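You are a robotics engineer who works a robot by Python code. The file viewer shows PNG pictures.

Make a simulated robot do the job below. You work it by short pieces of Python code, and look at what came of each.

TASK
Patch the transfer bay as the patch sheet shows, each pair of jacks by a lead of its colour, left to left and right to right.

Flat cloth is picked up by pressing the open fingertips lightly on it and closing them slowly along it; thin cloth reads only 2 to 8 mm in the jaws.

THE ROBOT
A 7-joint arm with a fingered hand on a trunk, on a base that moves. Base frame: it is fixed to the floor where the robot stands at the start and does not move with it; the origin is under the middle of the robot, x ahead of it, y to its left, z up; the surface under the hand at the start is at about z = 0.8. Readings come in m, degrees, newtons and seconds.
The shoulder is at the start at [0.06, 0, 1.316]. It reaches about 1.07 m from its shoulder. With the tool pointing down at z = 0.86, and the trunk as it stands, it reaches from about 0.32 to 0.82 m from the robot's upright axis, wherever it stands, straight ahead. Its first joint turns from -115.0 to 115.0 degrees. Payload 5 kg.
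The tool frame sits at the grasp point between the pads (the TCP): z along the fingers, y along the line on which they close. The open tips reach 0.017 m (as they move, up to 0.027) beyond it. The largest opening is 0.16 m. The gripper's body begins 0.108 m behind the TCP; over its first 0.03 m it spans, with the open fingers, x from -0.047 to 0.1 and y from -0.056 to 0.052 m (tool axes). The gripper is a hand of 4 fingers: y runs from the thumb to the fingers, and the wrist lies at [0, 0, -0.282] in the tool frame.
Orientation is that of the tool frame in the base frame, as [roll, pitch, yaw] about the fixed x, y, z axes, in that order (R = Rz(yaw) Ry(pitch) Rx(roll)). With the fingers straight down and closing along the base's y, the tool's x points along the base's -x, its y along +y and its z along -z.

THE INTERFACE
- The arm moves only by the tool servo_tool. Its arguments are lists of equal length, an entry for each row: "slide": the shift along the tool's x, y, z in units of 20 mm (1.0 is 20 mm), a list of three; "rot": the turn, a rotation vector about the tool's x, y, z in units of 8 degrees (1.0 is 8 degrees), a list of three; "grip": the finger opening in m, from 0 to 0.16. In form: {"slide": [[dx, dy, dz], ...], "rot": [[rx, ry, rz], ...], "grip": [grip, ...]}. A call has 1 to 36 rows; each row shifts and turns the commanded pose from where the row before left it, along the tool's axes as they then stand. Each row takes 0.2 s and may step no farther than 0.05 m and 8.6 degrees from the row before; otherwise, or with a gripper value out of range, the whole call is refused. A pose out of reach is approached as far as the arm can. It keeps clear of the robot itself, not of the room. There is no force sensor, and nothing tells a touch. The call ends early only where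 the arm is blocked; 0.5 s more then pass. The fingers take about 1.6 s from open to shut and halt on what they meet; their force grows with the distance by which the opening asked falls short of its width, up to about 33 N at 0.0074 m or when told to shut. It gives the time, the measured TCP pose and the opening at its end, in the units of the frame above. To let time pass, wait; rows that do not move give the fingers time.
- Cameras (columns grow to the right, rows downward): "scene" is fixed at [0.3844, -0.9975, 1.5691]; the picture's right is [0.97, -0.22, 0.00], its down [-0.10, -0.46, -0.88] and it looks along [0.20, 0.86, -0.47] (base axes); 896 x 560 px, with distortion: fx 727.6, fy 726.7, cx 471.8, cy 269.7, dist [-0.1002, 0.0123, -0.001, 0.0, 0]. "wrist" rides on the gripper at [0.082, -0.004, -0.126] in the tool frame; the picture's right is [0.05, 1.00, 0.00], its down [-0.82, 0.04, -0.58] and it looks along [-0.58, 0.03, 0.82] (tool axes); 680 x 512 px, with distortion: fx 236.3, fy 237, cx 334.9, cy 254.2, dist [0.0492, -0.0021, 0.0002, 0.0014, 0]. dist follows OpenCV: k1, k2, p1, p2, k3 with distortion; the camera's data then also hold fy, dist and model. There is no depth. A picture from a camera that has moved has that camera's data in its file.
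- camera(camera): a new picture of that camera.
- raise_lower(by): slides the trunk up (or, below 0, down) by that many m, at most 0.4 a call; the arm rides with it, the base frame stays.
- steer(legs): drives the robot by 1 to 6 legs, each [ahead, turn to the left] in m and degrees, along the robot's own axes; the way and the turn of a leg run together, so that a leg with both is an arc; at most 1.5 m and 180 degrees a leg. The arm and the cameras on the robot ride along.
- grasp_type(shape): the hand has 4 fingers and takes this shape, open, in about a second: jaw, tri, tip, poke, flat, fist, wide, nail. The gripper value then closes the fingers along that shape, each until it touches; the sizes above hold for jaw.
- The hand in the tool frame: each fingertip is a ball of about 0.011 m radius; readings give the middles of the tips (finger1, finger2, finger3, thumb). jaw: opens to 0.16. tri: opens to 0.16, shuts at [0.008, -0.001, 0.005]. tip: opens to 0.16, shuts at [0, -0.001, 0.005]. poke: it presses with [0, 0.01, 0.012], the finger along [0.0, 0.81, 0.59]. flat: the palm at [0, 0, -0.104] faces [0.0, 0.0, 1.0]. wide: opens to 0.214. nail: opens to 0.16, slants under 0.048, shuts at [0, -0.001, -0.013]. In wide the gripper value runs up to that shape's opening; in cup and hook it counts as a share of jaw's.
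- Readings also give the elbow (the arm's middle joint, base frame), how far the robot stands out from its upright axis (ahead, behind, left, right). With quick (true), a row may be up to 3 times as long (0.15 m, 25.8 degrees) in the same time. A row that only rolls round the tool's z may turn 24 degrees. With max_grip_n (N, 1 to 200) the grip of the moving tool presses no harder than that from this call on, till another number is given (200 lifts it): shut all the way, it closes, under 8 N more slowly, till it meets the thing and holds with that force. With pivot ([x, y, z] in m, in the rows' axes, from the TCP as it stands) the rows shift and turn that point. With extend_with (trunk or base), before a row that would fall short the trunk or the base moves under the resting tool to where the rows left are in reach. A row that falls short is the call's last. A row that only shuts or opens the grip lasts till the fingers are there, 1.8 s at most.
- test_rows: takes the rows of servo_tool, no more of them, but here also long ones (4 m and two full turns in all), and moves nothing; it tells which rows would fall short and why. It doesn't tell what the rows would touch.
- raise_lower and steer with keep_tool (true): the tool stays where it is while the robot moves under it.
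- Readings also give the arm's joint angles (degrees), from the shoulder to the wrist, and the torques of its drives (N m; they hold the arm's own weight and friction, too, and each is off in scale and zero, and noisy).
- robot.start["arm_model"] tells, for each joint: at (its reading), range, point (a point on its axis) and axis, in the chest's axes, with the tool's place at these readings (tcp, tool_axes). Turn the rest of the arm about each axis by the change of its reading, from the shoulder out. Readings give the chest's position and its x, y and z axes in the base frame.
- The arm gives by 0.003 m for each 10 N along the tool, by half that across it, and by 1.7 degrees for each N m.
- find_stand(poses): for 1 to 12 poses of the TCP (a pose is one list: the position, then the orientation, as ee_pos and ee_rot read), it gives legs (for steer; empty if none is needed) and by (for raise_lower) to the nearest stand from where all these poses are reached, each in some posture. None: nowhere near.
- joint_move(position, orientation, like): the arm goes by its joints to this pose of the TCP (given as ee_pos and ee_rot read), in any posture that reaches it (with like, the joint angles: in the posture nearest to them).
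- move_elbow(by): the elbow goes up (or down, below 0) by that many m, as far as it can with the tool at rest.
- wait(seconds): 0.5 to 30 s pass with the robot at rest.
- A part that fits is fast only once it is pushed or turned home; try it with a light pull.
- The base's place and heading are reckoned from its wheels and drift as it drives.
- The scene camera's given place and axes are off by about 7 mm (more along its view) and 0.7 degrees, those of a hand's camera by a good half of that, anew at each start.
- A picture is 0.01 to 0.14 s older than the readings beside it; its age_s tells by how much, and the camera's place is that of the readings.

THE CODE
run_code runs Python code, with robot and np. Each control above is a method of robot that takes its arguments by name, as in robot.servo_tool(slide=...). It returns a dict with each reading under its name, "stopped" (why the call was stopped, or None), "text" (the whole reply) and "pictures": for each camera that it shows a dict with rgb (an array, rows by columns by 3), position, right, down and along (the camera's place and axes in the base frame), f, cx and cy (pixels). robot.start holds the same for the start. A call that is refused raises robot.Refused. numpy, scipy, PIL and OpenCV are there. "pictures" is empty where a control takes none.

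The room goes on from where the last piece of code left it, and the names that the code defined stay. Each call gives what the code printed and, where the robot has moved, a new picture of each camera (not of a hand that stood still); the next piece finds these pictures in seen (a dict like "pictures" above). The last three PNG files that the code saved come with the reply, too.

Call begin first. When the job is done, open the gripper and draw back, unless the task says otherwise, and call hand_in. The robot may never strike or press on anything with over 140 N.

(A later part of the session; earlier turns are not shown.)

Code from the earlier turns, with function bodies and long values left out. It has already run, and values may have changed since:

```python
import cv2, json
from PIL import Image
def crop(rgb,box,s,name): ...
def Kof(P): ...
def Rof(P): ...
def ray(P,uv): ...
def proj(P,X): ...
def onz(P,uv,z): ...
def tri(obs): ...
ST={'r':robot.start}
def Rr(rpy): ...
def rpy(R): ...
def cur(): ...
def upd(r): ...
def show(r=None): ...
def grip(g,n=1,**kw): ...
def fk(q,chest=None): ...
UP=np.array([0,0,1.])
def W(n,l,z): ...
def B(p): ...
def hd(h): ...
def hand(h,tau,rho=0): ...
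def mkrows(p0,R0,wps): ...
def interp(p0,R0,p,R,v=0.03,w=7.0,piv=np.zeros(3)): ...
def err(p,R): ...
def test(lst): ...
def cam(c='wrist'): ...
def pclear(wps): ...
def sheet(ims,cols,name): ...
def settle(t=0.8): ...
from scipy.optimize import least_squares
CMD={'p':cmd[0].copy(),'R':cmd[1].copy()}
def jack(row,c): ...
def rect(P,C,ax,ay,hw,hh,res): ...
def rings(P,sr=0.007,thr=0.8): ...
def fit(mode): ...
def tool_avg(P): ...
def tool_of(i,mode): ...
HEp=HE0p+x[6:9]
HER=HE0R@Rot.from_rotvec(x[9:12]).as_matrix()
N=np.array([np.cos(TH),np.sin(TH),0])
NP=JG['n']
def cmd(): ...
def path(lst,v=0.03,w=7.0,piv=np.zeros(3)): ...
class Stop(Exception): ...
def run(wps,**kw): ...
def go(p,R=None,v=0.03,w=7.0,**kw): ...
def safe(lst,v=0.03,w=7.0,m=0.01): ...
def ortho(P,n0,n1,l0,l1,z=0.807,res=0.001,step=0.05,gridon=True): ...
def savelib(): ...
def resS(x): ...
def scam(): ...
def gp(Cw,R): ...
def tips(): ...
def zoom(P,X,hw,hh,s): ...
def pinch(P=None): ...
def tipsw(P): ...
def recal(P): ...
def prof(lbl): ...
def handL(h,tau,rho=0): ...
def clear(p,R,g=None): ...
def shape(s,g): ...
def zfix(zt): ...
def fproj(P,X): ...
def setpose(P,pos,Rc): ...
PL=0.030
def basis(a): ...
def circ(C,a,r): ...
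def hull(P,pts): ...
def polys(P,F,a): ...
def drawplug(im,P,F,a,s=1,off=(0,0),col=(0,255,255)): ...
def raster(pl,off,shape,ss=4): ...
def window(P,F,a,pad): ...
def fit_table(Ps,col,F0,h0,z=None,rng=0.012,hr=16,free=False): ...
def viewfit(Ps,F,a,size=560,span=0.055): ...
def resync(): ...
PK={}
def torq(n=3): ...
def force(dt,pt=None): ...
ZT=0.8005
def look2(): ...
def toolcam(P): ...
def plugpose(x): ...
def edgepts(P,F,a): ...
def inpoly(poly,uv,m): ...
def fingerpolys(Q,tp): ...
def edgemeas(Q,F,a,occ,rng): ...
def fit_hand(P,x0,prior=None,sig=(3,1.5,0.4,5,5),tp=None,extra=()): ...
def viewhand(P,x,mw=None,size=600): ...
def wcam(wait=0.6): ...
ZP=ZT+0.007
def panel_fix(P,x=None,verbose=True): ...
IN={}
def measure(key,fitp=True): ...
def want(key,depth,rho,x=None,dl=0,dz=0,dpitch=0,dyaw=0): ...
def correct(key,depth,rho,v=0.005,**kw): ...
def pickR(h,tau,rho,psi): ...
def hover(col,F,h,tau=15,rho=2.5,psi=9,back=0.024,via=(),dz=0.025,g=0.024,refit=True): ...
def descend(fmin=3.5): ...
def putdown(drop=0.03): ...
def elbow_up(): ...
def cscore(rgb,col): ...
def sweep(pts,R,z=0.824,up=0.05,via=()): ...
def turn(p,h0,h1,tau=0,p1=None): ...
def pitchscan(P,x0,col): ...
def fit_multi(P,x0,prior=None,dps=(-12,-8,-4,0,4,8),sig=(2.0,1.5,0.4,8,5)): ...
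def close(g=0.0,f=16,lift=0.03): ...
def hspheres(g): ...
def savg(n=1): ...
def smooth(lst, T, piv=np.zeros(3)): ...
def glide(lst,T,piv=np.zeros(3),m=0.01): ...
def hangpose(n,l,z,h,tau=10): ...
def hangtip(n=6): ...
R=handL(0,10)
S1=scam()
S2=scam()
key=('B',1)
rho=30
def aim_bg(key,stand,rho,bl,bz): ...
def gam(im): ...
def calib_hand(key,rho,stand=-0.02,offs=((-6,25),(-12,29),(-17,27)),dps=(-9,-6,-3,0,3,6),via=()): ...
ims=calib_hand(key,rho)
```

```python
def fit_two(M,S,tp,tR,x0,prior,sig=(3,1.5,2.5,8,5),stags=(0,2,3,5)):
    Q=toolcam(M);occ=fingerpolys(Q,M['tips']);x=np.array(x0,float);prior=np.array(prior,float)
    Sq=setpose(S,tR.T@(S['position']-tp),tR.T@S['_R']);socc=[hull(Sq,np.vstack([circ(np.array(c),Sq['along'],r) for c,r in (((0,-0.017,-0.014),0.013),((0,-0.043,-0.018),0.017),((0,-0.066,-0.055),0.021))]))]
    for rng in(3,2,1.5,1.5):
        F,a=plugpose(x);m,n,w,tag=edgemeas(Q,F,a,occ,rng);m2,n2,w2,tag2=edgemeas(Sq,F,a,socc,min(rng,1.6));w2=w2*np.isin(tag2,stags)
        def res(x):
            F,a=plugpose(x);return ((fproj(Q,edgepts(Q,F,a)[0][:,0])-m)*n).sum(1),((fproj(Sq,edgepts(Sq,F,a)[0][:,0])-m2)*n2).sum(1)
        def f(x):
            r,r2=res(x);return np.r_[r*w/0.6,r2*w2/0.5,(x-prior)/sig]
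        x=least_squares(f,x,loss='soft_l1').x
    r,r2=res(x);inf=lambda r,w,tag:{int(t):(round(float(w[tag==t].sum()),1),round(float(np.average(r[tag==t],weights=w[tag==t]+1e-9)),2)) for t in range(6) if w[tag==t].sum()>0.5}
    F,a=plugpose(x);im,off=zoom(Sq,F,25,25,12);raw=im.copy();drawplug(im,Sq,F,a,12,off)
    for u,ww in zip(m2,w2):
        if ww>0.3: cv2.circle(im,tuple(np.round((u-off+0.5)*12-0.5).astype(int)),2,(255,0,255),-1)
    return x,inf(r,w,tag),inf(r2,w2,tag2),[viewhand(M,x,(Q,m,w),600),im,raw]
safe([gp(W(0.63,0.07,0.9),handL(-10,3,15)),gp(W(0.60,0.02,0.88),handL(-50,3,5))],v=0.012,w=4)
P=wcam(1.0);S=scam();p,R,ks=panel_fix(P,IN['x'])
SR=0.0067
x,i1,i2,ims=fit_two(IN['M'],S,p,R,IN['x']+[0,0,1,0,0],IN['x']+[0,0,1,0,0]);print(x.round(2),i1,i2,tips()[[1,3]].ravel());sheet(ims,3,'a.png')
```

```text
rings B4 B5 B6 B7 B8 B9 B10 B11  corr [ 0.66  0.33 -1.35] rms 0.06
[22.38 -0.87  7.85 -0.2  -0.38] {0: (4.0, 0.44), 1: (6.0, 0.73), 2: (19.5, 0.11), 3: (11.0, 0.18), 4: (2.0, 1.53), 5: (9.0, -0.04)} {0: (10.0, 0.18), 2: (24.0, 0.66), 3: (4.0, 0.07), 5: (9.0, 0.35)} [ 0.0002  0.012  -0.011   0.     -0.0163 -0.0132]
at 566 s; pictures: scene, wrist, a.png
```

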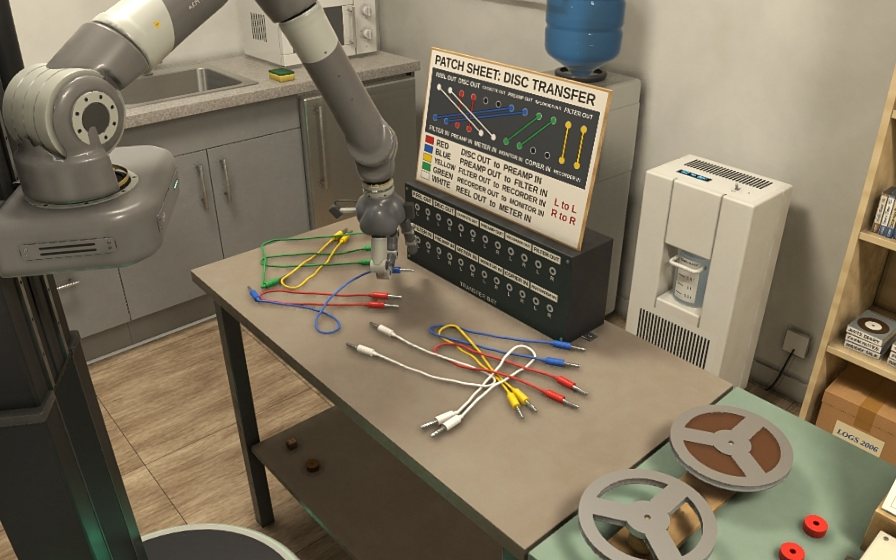

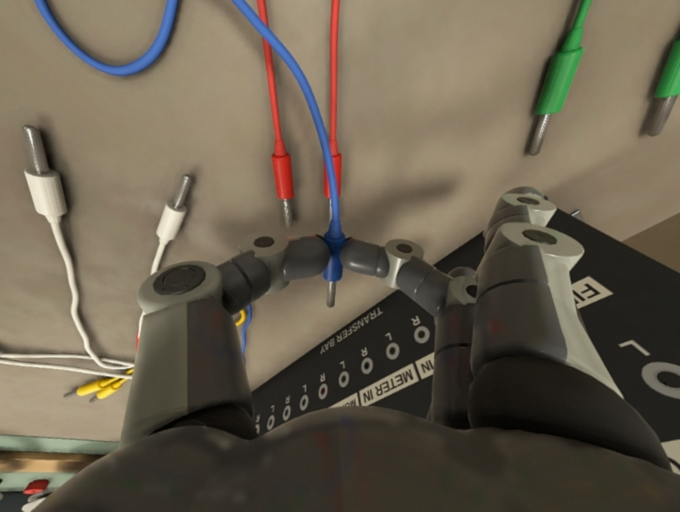

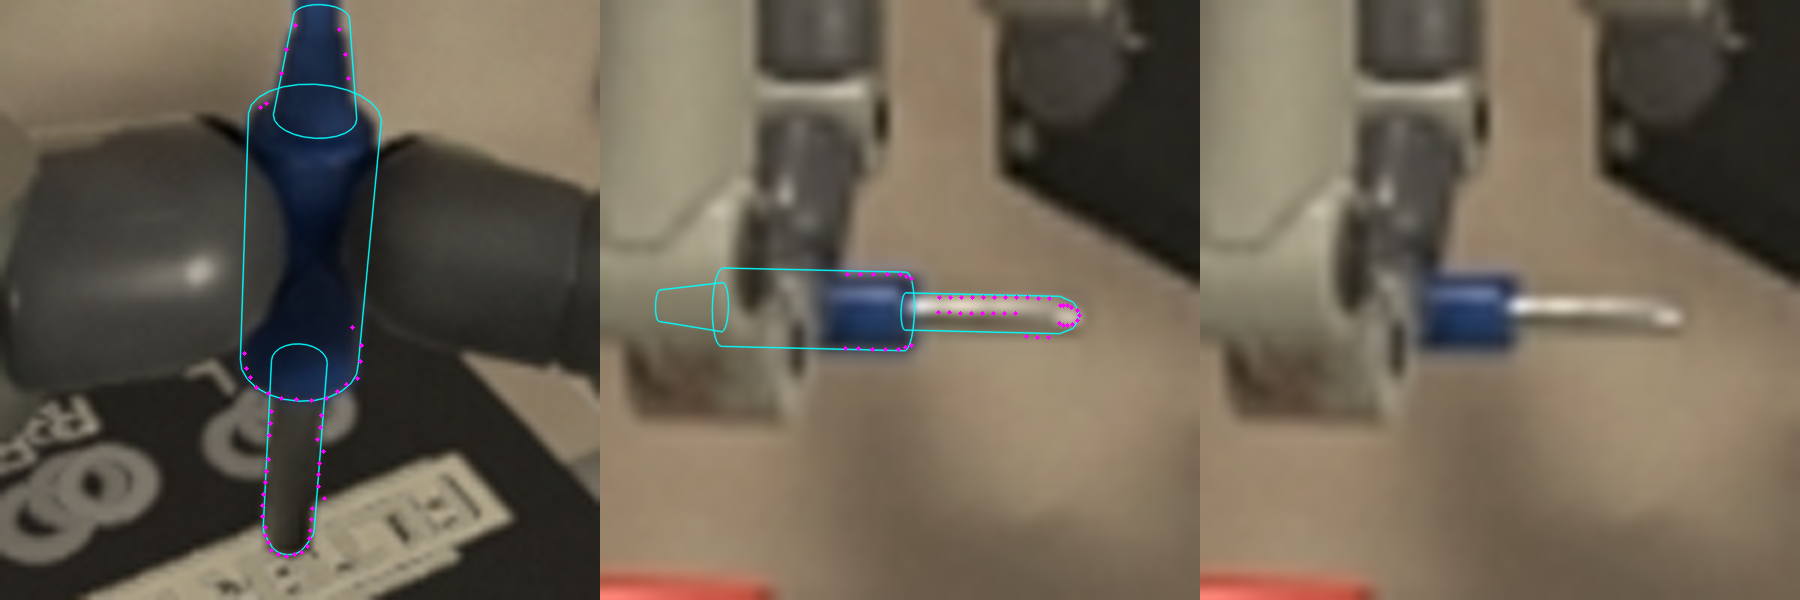

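```python
SL=0.031
def place(n,l,h,tau=None,via=(),drop=0.002):
    tau=IN['x'][3] if tau is None else tau;R=handL(h,tau,5);z=ZP+IN['x'][2]*0.001+drop
    safe(list(via)+[gp(W(n,l,z+0.03),R)],v=0.015,w=5,m=0.003);P=wcam();d=P['tp']-CMD['p']
    go(*gp(W(n,l,z)-d*0.8,R),v=0.006);grip(0.024,max_grip_n=200);go(CMD['p']+UP*0.03,v=0.008)
    P=wcam();F,hh,c,a=fit_table([P],PK['col'],W(n,l,ZP)+hd(h)*IN['x'][0]*0.001,h,rng=0.009,hr=16);print('placed',B(F),round(hh,1),round(c,2));return F,hh,viewfit([P],F,a,450)
F,h,ims=place(0.665,0.045,0,via=[gp(W(0.64,0.05,0.87),handL(-10,3,5))]);sheet(ims,1,'a.png')
```

```text
placed [0.6846 0.0404 0.8075] -6.9 -1.19
at 574 s; pictures: scene, wrist, a.png
```

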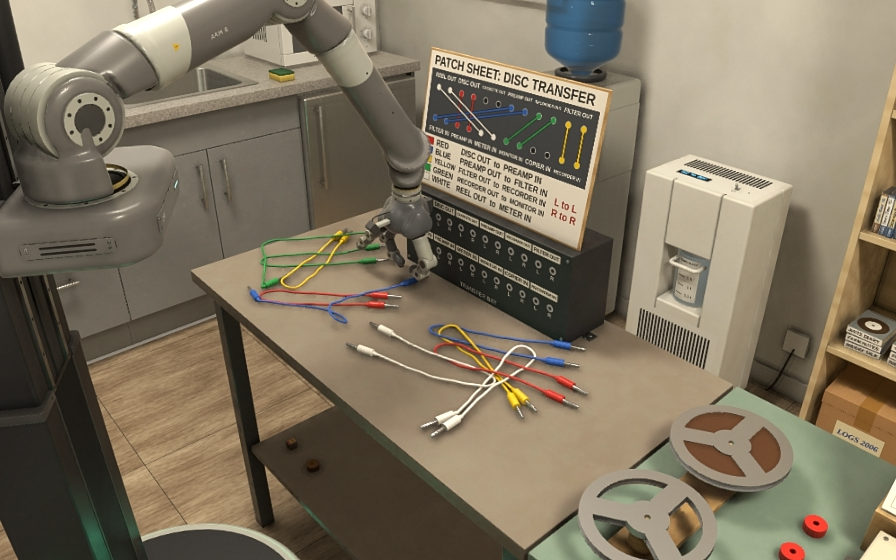

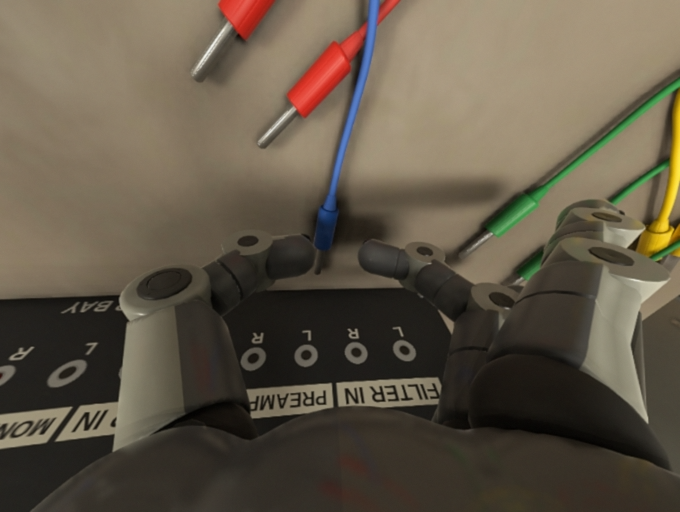

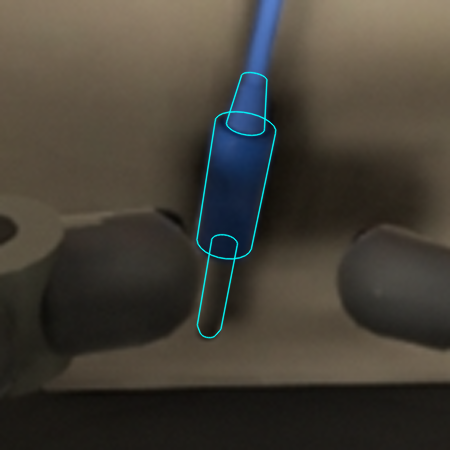

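```python
ZP=ZT+0.0067
ims=hover('blue',F,h,tau=15,rho=3,psi=10,back=0.025);ims+=descend();ims+=close(f=9,lift=0.04)
sheet(ims,3,'a.png')
ims=calib_hand(key,rho,dps=(-6,-3,0,3));sheet(ims,2,'b.png')
```

```text
fit [0.6868 0.0407 0.8072] -7.2 -1.02 shift [ 2.2818  0.3022 -0.3   ] off [-3.5982 -3.1774  0.2186] [-35.5, 63.6, -0.3, 96.3, 29.4, 6.4, -119.2]
  z 0.8152 cmd 0.8145 f [ 0.1  0.7 -0.6]
  z 0.8141 cmd 0.8133 f [-1.1 -0.6  1.7]
  z 0.8133 cmd 0.8121 f [0.1 0.2 1.5]
  z 0.8132 cmd 0.8109 f [1.1 0.7 4.4]
pinch-aim [ 0.4  1.3 -0.3]
  cands [(50.3, 23.6, 13.9), (50.3, 23.6, 13.9), (50.2, 23.5, 13.9)]
width 0.0077 0.0056 x [23.56 -0.85  6.14 13.92 -5.49] {0: (3.0, -0.11), 1: (4.0, -0.3), 2: (17.1, -0.14), 3: (9.0, -0.14), 4: (3.0, -0.1), 5: (8.8, 0.04)}
  cands [(41.9, 22.1, 13.6), (41.5, 22.1, 13.6), (41.4, 22.1, 13.6), (27.4, 21.5, 6.4)]
x [22.09 -1.    6.17 13.57 -4.88] {0: (3.0, -0.59), 1: (4.0, 0.0), 2: (18.0, 0.14), 3: (9.0, -0.43), 4: (3.0, -0.4), 5: (9.0, 0.08)} 0.0056
at 596 s; pictures: scene, wrist, a.png, b.png
```

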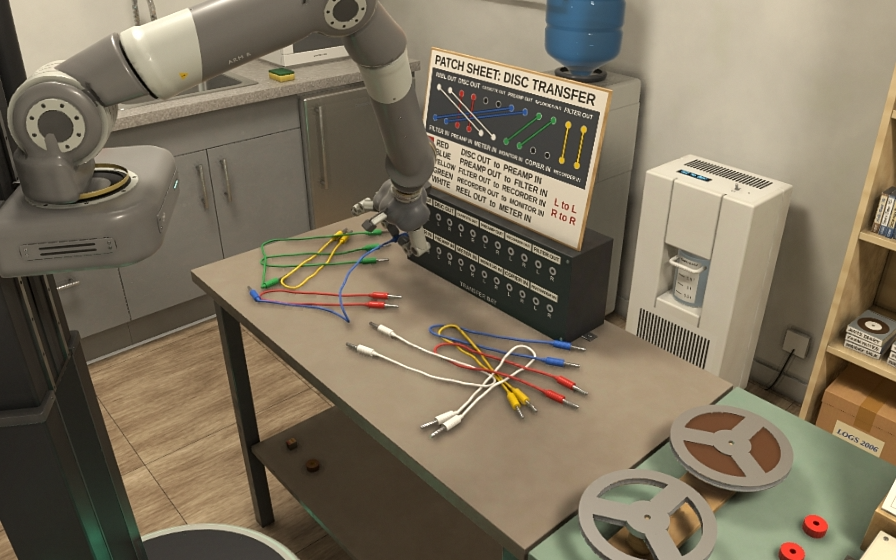

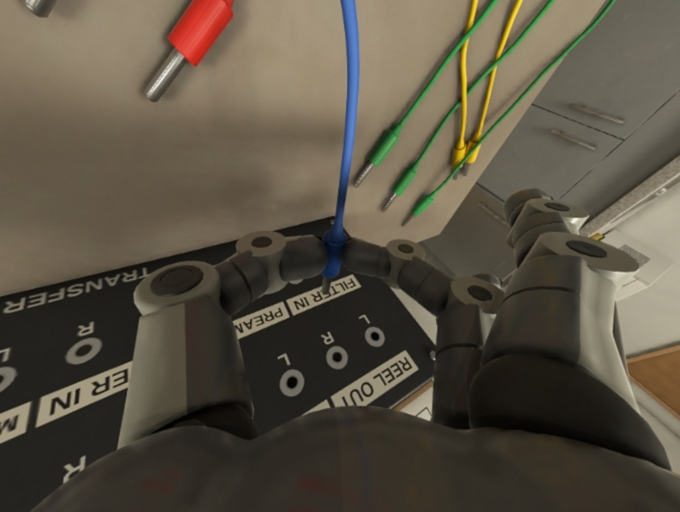

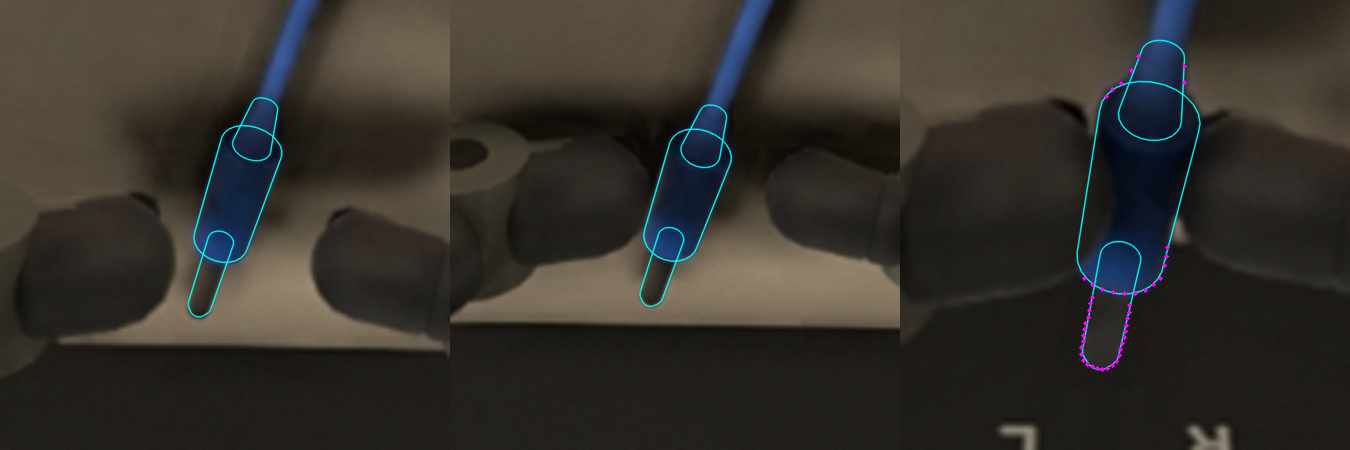

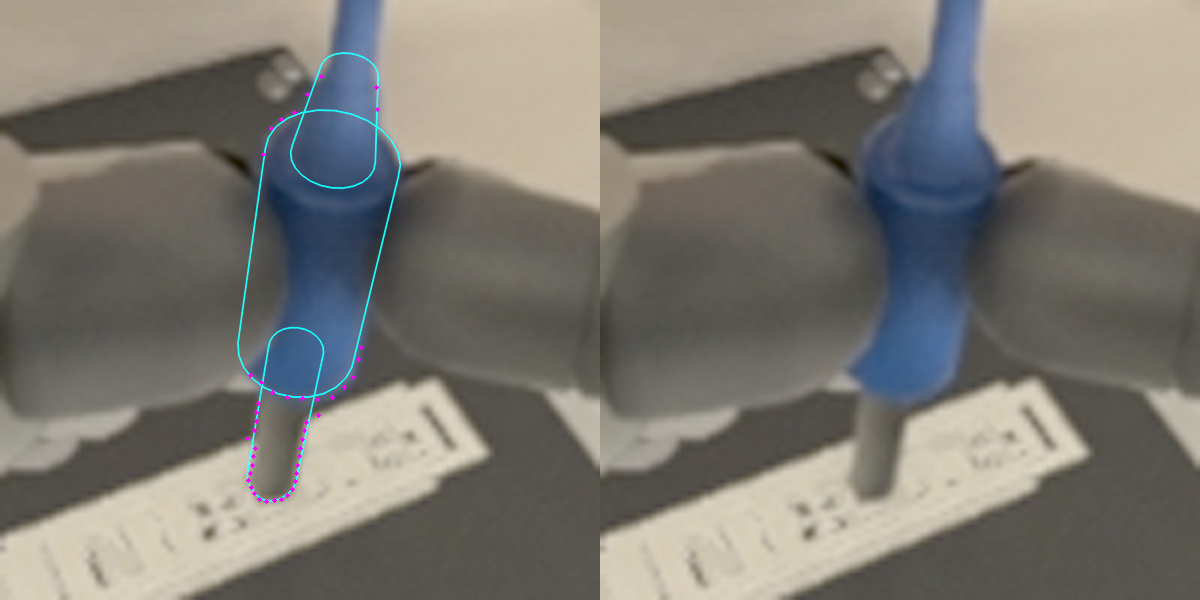

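```python
def edgemeas(Q,F,a,occ,rng):
    E,tag=edgepts(Q,F,a);u0=fproj(Q,E[:,0]);t=fproj(Q,E[:,1])-u0;t/=np.linalg.norm(t,axis=1,keepdims=True);n=np.c_[t[:,1],-t[:,0]]
    n*=np.sign(((fproj(Q,E[:,2])-u0)*n).sum(1))[:,None]
    sl,re,pin=polys(Q,F,a);ok=np.ones(len(u0),bool)
    for o in occ: ok&=~inpoly(o,u0,1.0)
    ok&=~(np.isin(tag,(1,2,5))&inpoly(sl,u0,1.5));ok&=~((tag==4)&inpoly(re,u0,1.0))
    if (Q['position']-F)@a>0: ok&=~((tag==3)&inpoly(pin,u0,1.0))
    s=np.arange(-rng-1,rng+1.01,0.25);img=Q.setdefault('_lin',(Q['rgb'].astype(np.float32)/255)**GAM*255)
    pr=0
    for k in(-0.7,0,0.7):
        uv=(u0[:,None]+n[:,None]*s[None,:,None]+t[:,None]*k).astype(np.float32);pr=pr+cv2.remap(img,uv[...,0],uv[...,1],cv2.INTER_CUBIC)/3
    g=pr[:,4:]-pr[:,:-4];gm=g.mean(2,keepdims=True);g=np.sqrt((gm[...,0]**2)+3*((g-gm)**2).sum(2));sg=s[2:-2]
    gw=g*np.exp(-0.5*(sg/(rng*0.9))**2);j=np.clip(gw.argmax(1),1,len(sg)-2);i=np.arange(len(j))
    for it in range(3): j=np.clip(j+(g[i,j+1]>g[i,j])*1-(g[i,j-1]>g[i,j])*1,1,len(sg)-2)
    den=g[i,j-1]-2*g[i,j]+g[i,j+1];dd=sg[j]+0.25*np.clip(0.5*(g[i,j-1]-g[i,j+1])/np.minimum(den,-1e-6),-1,1)
    w=np.clip(g[i,j]/(pr.mean((1,2))*0.12*GAM+2.5),0,1)*ok*(abs(dd)<rng+0.3)
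    return u0+n*dd[:,None],n,w,tag
def tipof(x): F,a=plugpose(x);return F+a*PL
go(*want(key,-0.028,rho,dl=-0.016,dz=-0.002),v=0.008);Pd=wcam()
for GAM in(1.0,2.2):
    for Q in [IN['M']]+IN['Ps']+[Pd]:
        Q.pop('_lin',None);x,info,mw=fit_hand(Q,IN['x'],IN['x0'],sig=(2,1.5,0.4,8,5));print(GAM,x.round(2),(tipof(x)*1000).round(2),fproj(toolcam(Q),tipof(x)).round(2),info[3],info[5])
```

```text
1.0 [22.33 -0.95  6.15 13.61 -4.87] [-49.23  -6.39   5.24] [[324.44 292.29]] (9.0, -0.25) (9.0, 0.07)
1.0 [22.26 -0.95  6.11 13.64 -4.87] [-49.16  -6.39   5.22] [[324.44 292.24]] (9.0, -0.23) (8.0, 0.13)
1.0 [21.78 -0.98  6.26 11.17 -4.97] [-49.39  -6.46   3.14] [[324.25 294.37]] (10.0, 0.06) (9.0, -0.06)
1.0 [21.51 -0.86  6.26 10.4  -5.64] [-49.29  -6.92   2.4 ] [[323.63 294.94]] (9.0, 0.06) (8.9, -0.2)
1.0 [22.51 -0.84  6.2  13.45 -4.9 ] [-49.44  -6.33   5.19] [[324.5  292.53]] (9.0, -0.05) (9.0, -0.03)
2.2 [22.07 -0.95  6.13 13.17 -4.86] [-49.13  -6.36   4.79] [[324.46 292.6 ]] (9.0, -0.21) (9.0, 0.09)
2.2 [22.07 -0.94  6.15 13.05 -4.91] [-49.15  -6.4    4.71] [[324.41 292.7 ]] (9.0, -0.17) (9.0, -0.08)
2.2 [21.84 -0.91  6.33 11.22 -5.05] [-49.42  -6.47   3.26] [[324.24 294.28]] (8.9, 0.11) (8.0, -0.21)
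2.2 [21.78 -0.94  6.36 10.74 -5.28] [-49.47  -6.71   2.85] [[323.92 294.7 ]] (9.0, 0.15) (9.0, -0.3)
2.2 [22.33 -0.98  6.12 13.44 -4.8 ] [-49.3   -6.36   5.07] [[324.47 292.51]] (9.0, -0.18) (7.1, 0.1)
at 599 s; pictures: scene, wrist
```

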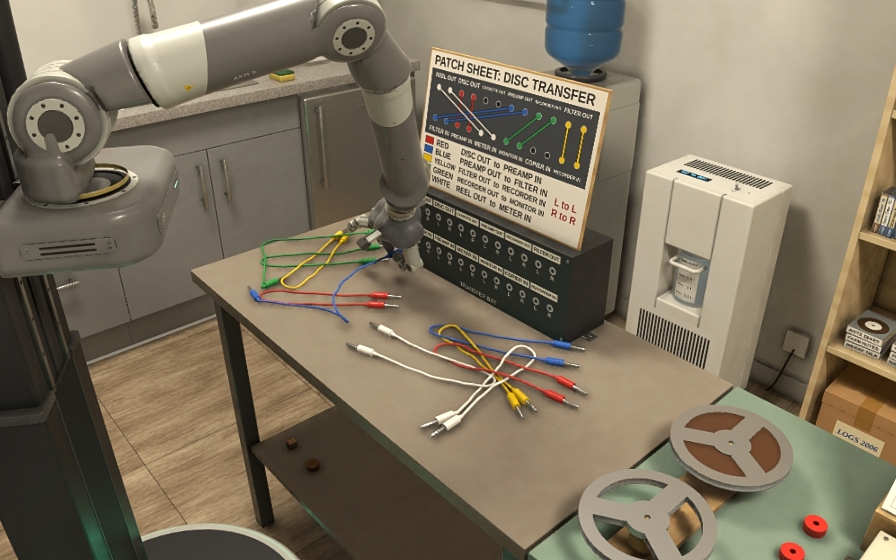

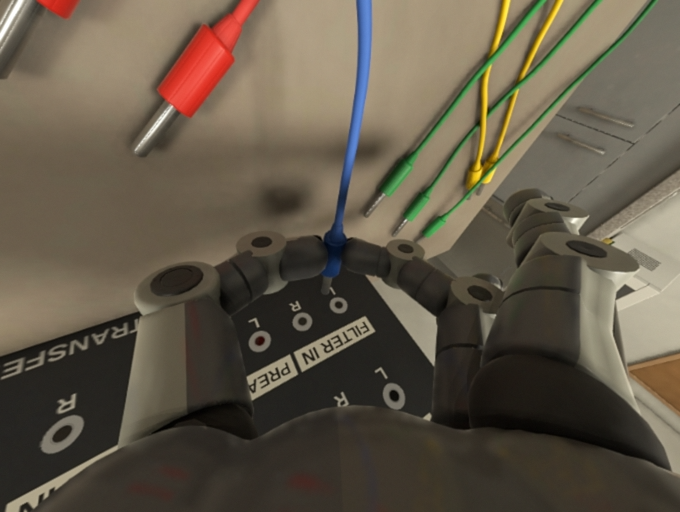

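```python
GAM=1.4;IN['x']=np.array([22.3,-0.95,6.14,13.3,-4.85])
def align(key,rho):
    go(*want(key,-0.012,rho),v=0.006);ims=[measure(key,False)];correct(key,-0.003,rho);ims.append(measure(key,False))
    for i in range(2):
        if np.hypot(*IN['e'][1:])<0.5: break
        correct(key,-0.003,rho);ims[-1]=measure(key,False)
    IN['t0']=torq(3);return ims[1:]
def feed(key,steps,fmax=8):
    ims=[]
    for s in steps:
        go(CMD['p']+N*s*0.001,v=0.0015);f=force(torq(2)-IN['t0']);ims.append(measure(key,False));print('force',f.round(1),ST['r']['grip_width'],'clear',[(round(c*1000,1),n) for c,n in clear(IN['p'],IN['R'])[:2]])
        if np.linalg.norm(f)>fmax: print('STOP force');break
    return ims
ims=align(key,rho);ims+=feed(key,[6,4,4]);sheet(ims,4,'a.png')
```

```text
rings B2 B5  corr [-0.01  0.81  0.08] rms 0.02
  x [22.3  -0.95  6.14 13.3  -4.85] tip-hole [-16.51  -0.8    1.47] axis deg [0.2 0.3] 
  rings T1 B2 B5  corr [0.01 0.86 0.28] rms 0.1
  x [22.3  -0.95  6.14 13.3  -4.85] tip-hole [-2.51 -0.88  0.42] axis deg [ 0.2 -0. ] 
  rings B2 B5  corr [-0.43  0.45 -0.3 ] rms 0.01
  x [22.3  -0.95  6.14 13.3  -4.85] tip-hole [-3.17  0.47 -0.43] axis deg [ 0.2 -0. ] 
  rings B2 B5  corr [ 0.48  1.58 -0.06] rms 0.02
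  x [22.3  -0.95  6.14 13.3  -4.85] tip-hole [-3.13  0.17 -0.21] axis deg [-0.3  0.2] 
  rings T1 B2 B5  corr [ 0.91  0.61 -0.46] rms 0.07
  x [22.3  -0.95  6.14 13.3  -4.85] tip-hole [ 3.91 -1.02  0.69] axis deg [-0.3  0.2] 
force [-0.6 -0.   0.6] 0.0058 clear [(np.float64(23.7), 's3k/bay'), (np.float64(25.3), 'box/bay')]
  rings T1 B2 B5  corr [-0.34  0.83 -0.04] rms 0.07
  x [22.3  -0.95  6.14 13.3  -4.85] tip-hole [ 7.74 -1.43  0.07] axis deg [-0.3  0.2] 
force [-0.5  0.2 -0.5] 0.0058 clear [(np.float64(19.9), 's3k/bay'), (np.float64(21.5), 'box/bay')]
  rings T1 B2 B5  corr [ 0.19  0.69 -0.98] rms 0.09
  x [22.3  -0.95  6.14 13.3  -4.85] tip-hole [11.02 -1.01  0.09] axis deg [-0.3  0.2] 
force [-2.2 -0.  -0.1] 0.0054 clear [(np.float64(16.6), 's3k/bay'), (np.float64(18.3), 'box/bay')]
at 615 s; pictures: scene, wrist, a.png
```

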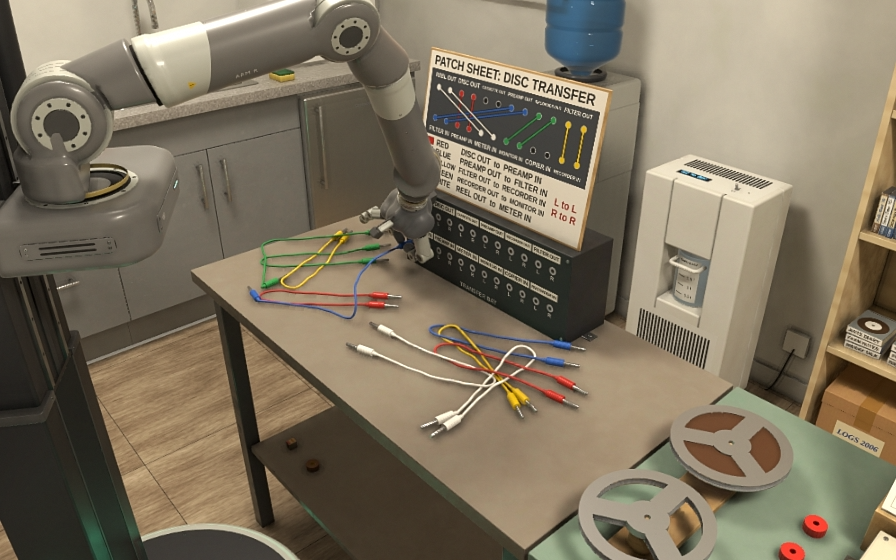

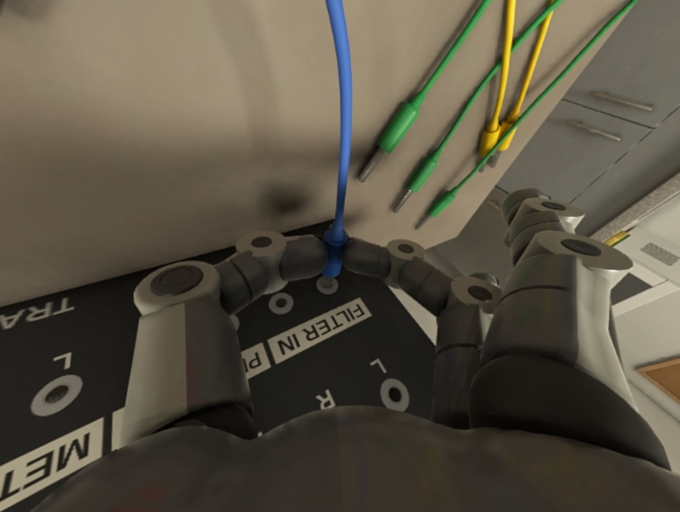

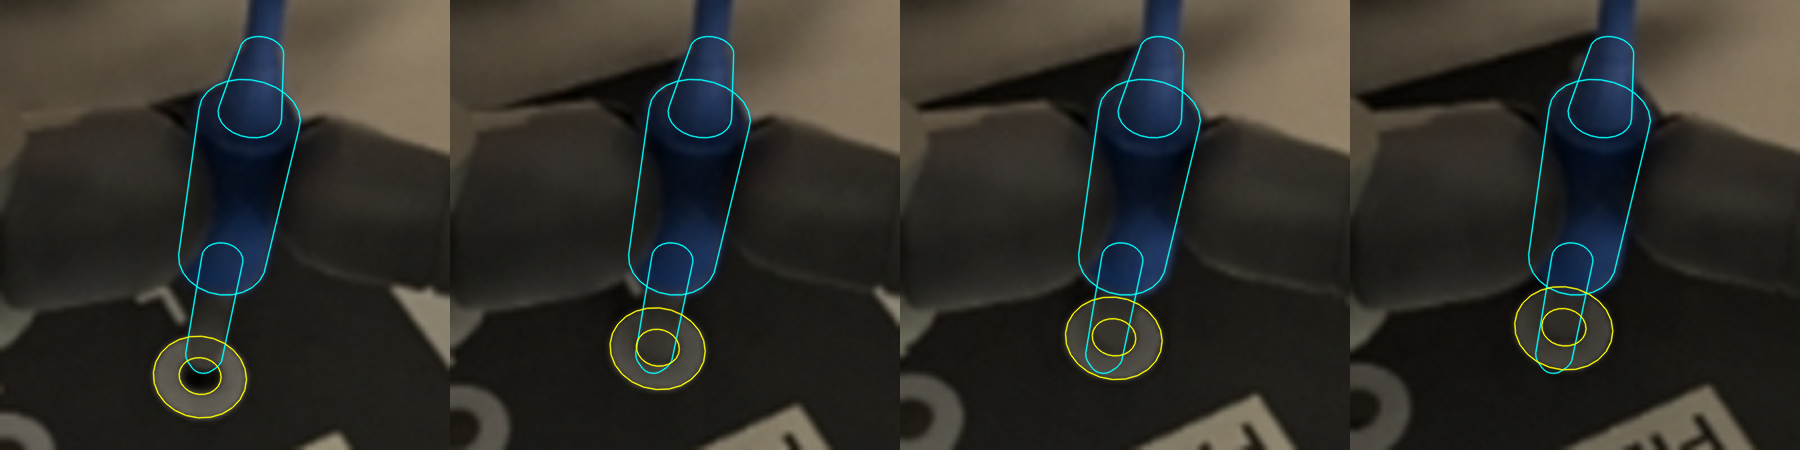

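```python
IN['x']=np.array([22.3,-0.95,6.14,18,-9]);correct(key,0.013,rho,v=0.002);ims=[measure(key,False)];f=force(torq(2)-IN['t0']);print(f.round(1))
grip(0.0,max_grip_n=14)
ims+=feed(key,[4,4,4]);sheet(ims,4,'a.png')
```

```text
rings T1 B5  corr [-0.09  0.52 -0.31] rms 0.02
  x [22.3  -0.95  6.14 18.   -9.  ] tip-hole [12.52 -1.04 -0.44] axis deg [-0.  -0.2] 
[-3.7 -3.2  0.5]
  rings T1 B5  corr [ 0.26  0.54 -1.08] rms 0.01
  x [22.3  -0.95  6.14 18.   -9.  ] tip-hole [16.14 -1.16 -0.98] axis deg [-0.1 -0.3] 
force [-4.1 -2.6 -1.4] 0.0037 clear [(np.float64(17.8), 'thk/bay'), (np.float64(20.5), 'thk2/bay')]
  rings T1  corr [-0.39  0.77 -0.12] rms 0.01
  x [22.3  -0.95  6.14 18.   -9.  ] tip-hole [18.74 -0.02 -1.18] axis deg [-0.1 -0.4] 
force [-7.3 -3.8 -1. ] 0.0037 clear [(np.float64(15.3), 'thk/bay'), (np.float64(17.9), 'thk2/bay')]
STOP force
at 623 s; pictures: scene, wrist, a.png
```

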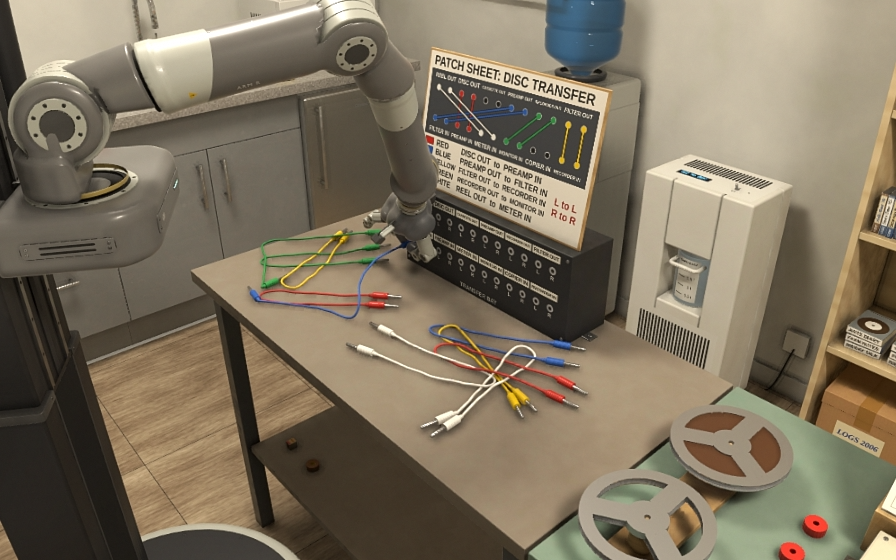

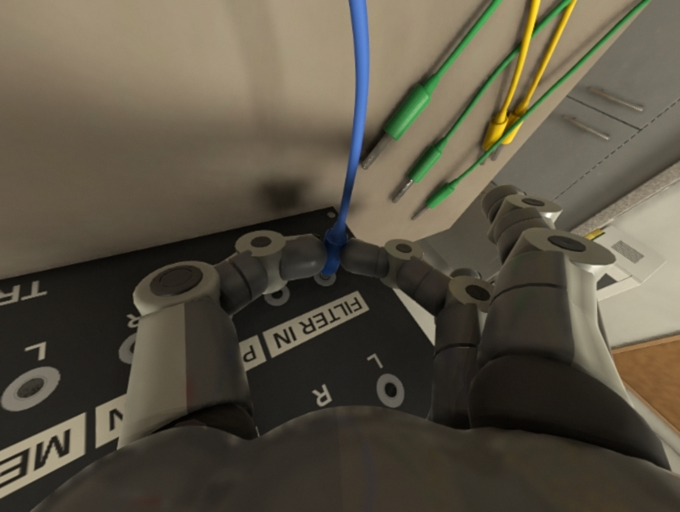

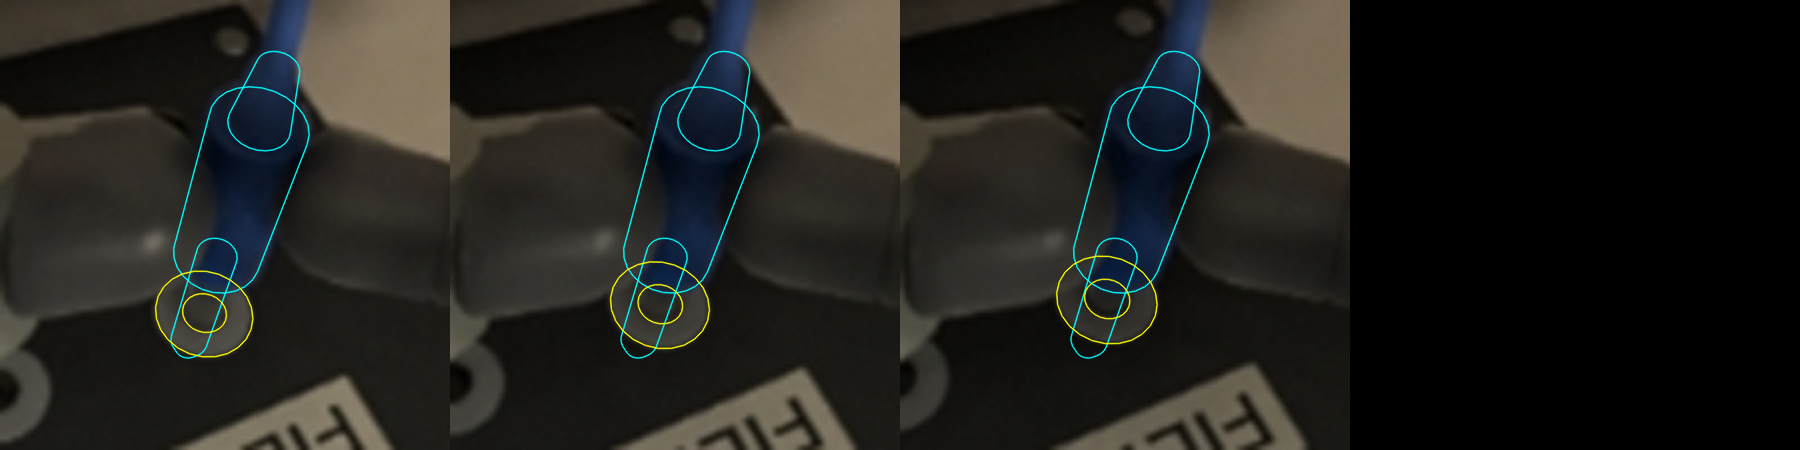

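```python
ims=feed(key,[3,3,3,3,2,2],fmax=17);sheet([gam(i) for i in ims],3,'a.png')
```

```text
rings T1  corr [-0.37  0.86 -1.02] rms 0.01
  x [22.3  -0.95  6.14 18.   -9.  ] tip-hole [20.92  0.11 -1.28] axis deg [-0.2 -0.4] 
force [-10.2  -3.7  -1.2] 0.0037 clear [(np.float64(13.2), 'thk/bay'), (np.float64(15.8), 's3k/bay')]
  rings T1  corr [-0.19  0.51 -0.6 ] rms 0.01
  x [22.3  -0.95  6.14 18.   -9.  ] tip-hole [21.74 -0.06 -1.62] axis deg [-0.1 -0.4] 
force [-12.9  -4.4  -0.4] 0.0037 clear [(np.float64(12.3), 'thk/bay'), (np.float64(14.9), 'thk2/bay')]
  rings T1  corr [-0.38  0.85 -0.84] rms 0.01
  x [22.3  -0.95  6.14 18.   -9.  ] tip-hole [25.14 -0.   -1.99] axis deg [-0.2 -0.4] 
force [-14.1  -4.9   1.6] 0.0041 clear [(np.float64(8.9), 'thk/bay'), (np.float64(11.6), 'thk2/bay')]
  rings T1  corr [-0.33  0.72 -0.66] rms 0.01
  x [22.3  -0.95  6.14 18.   -9.  ] tip-hole [29.22 -0.2  -1.74] axis deg [-0.1 -0.5] 
force [-11.7  -2.9  -0.5] 0.0041 clear [(np.float64(4.8), 'thk/bay'), (np.float64(7.4), 'thk2/bay')]
  rings T1  corr [-0.67  1.13 -0.65] rms 0.01
  x [22.3  -0.95  6.14 18.   -9.  ] tip-hole [30.06 -0.68 -1.82] axis deg [-0.2 -0.4] 
force [-11.9  -3.8  -0.9] 0.0041 clear [(np.float64(4.0), 'thk/bay'), (np.float64(6.6), 's3k/bay')]
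  rings T1  corr [-0.67  1.09 -0.51] rms 0.01
  x [22.3  -0.95  6.14 18.   -9.  ] tip-hole [32.62 -0.08 -1.69] axis deg [-0.1 -0.4] 
force [-12.7  -4.2  -0.2] 0.0041 clear [(np.float64(1.4), 'thk/bay'), (np.float64(4.1), 'thk2/bay')]
at 637 s; pictures: scene, wrist, a.png
```

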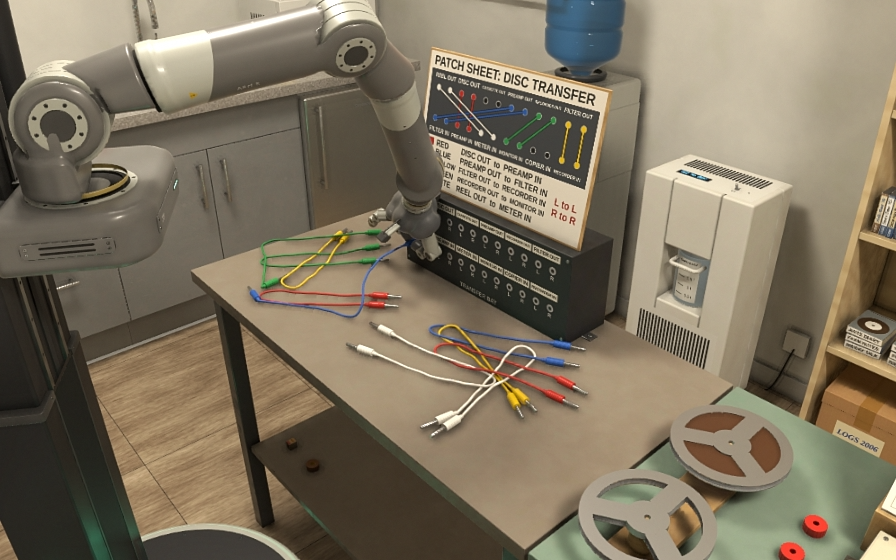

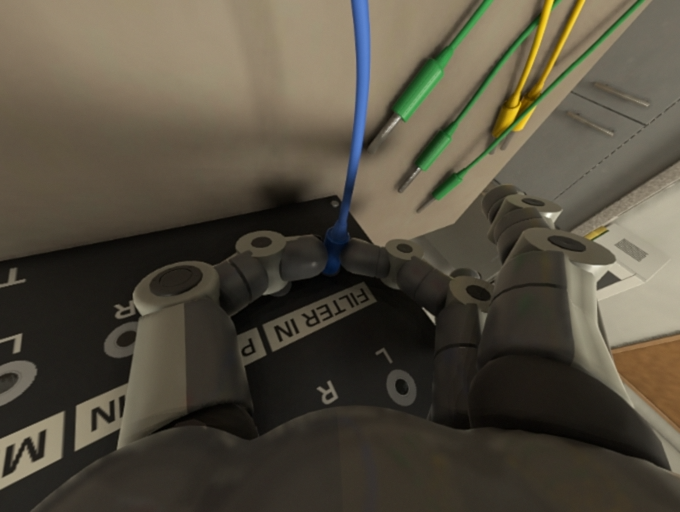

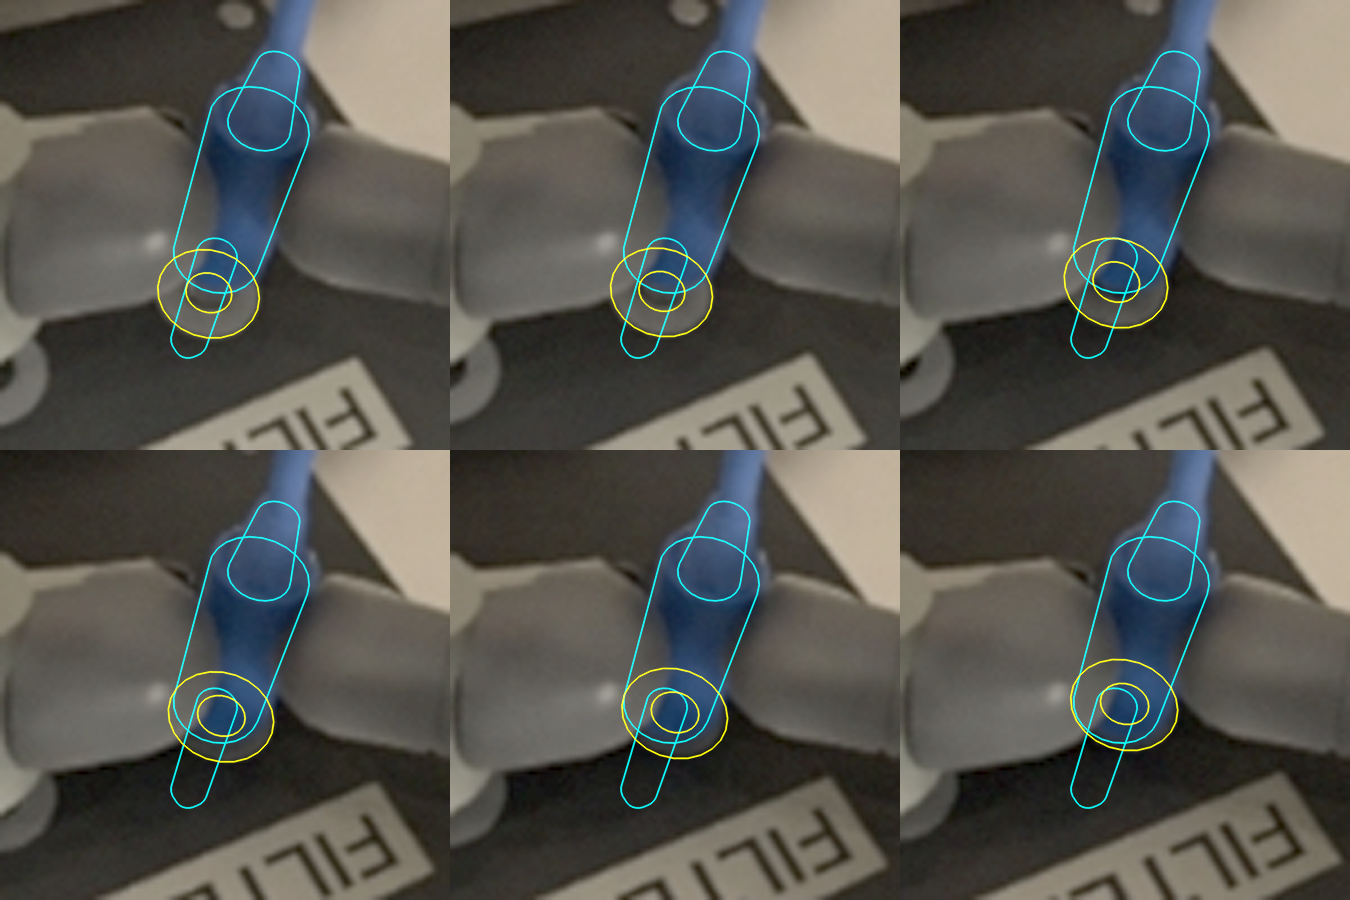

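```python
go(CMD['p']-N*0.005,v=0.002);print(force(torq(2)-IN['t0']).round(1))
grip(0.021,max_grip_n=200)
Rk=CMD['R'];go(CMD['p']-N*0.012-Rk[:,2]*0.004,v=0.004);go(CMD['p']-N*0.01-Rk[:,2]*0.035,v=0.008)
safe([gp(jack(*key)+W(-0.09,0.0,0.08),handL(0,10,5))],v=0.015);P=wcam();S=scam()
def seatview(Ps,key,gap=0.0,size=500):
    ims=[]
    for Q in Ps:
        hw=int(np.clip(Q['f']/np.linalg.norm(jack(*key)-Q['position'])*0.04,18,120));s=size/(2*hw);im,off=zoom(Q,jack(*key)-N*0.015,hw,hw,s);im=gam(cv2.resize(im,(size,size)))
        for uv in polys(Q,jack(*key)-N*gap,N)[:2]: cv2.polylines(im,[np.round(((uv-off+0.5)*s-0.5)*16).astype(np.int32)],True,(0,255,255),1,cv2.LINE_AA,4)
        ims.append(im)
    return ims
def fixed(P):
    p,R,ks=panel_fix(P);return setpose(P,p+R@HEp,R@HER)
sheet(seatview([fixed(P),S],key),2,'a.png')
```

```text
[-3.6 -1.9 -1.1]
  rings T1 T2 T3 T6 T7 B6 B7 B8 B9  corr [-0.17 -0.22 -0.59] rms 0.05
at 645 s; pictures: scene, wrist, a.png
```

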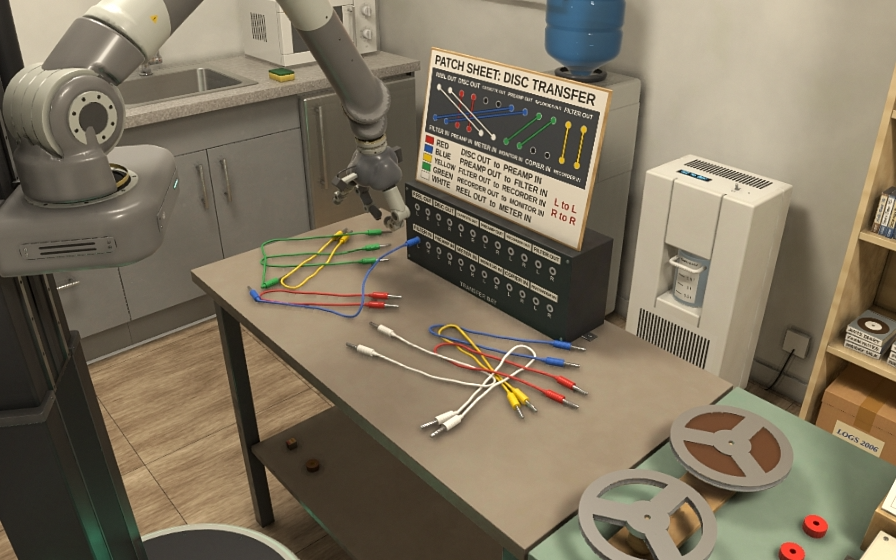

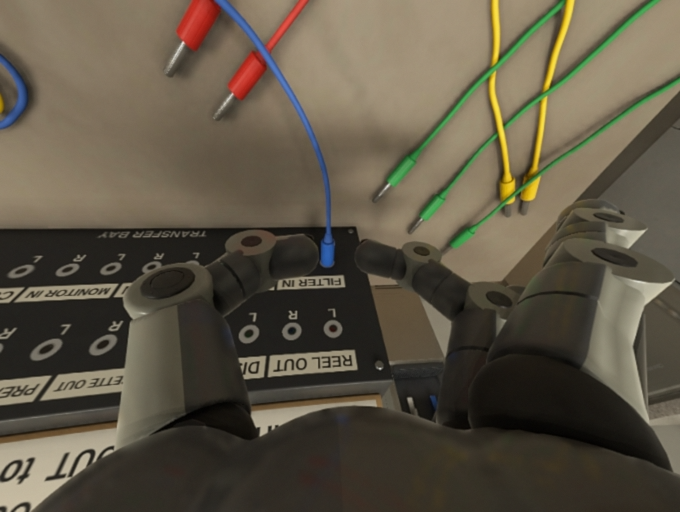

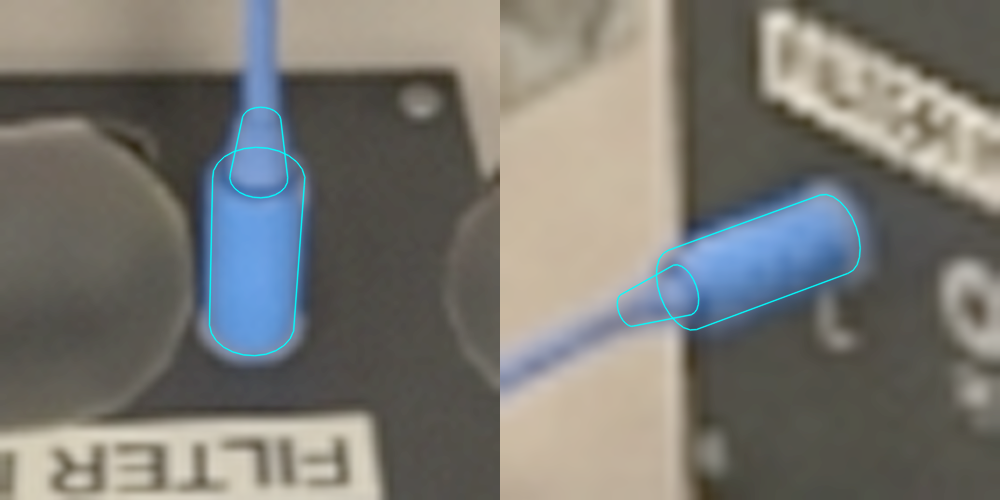

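```python
DONE={('B',1):'blue'}
def survey(n,l,z=0.97,h=0):
    # camera looks straight down over (n,l)
    R=handL(h,-20);c=W(n,l,z+0.14);return c-R@HEp,R
safe([(W(0.6,-0.05,1.0),handL(0,0)),(W(0.635,-0.3,0.97),handL(0,5))]);P=wcam();S=scam();show()
Image.fromarray(ortho(P,0.38,0.76,-0.55,0.0,res=0.0005)).save('a.png')
```

```text
t 648.8 p [0.7022, 0.0497, 0.9703] [179.7, 5.0, -149.8] g 0.0213 q [-12.3, 53.5, -13.1, 85.9, 9.4, 44.9, -143.3]
at 649 s; pictures: scene, wrist, a.png
```

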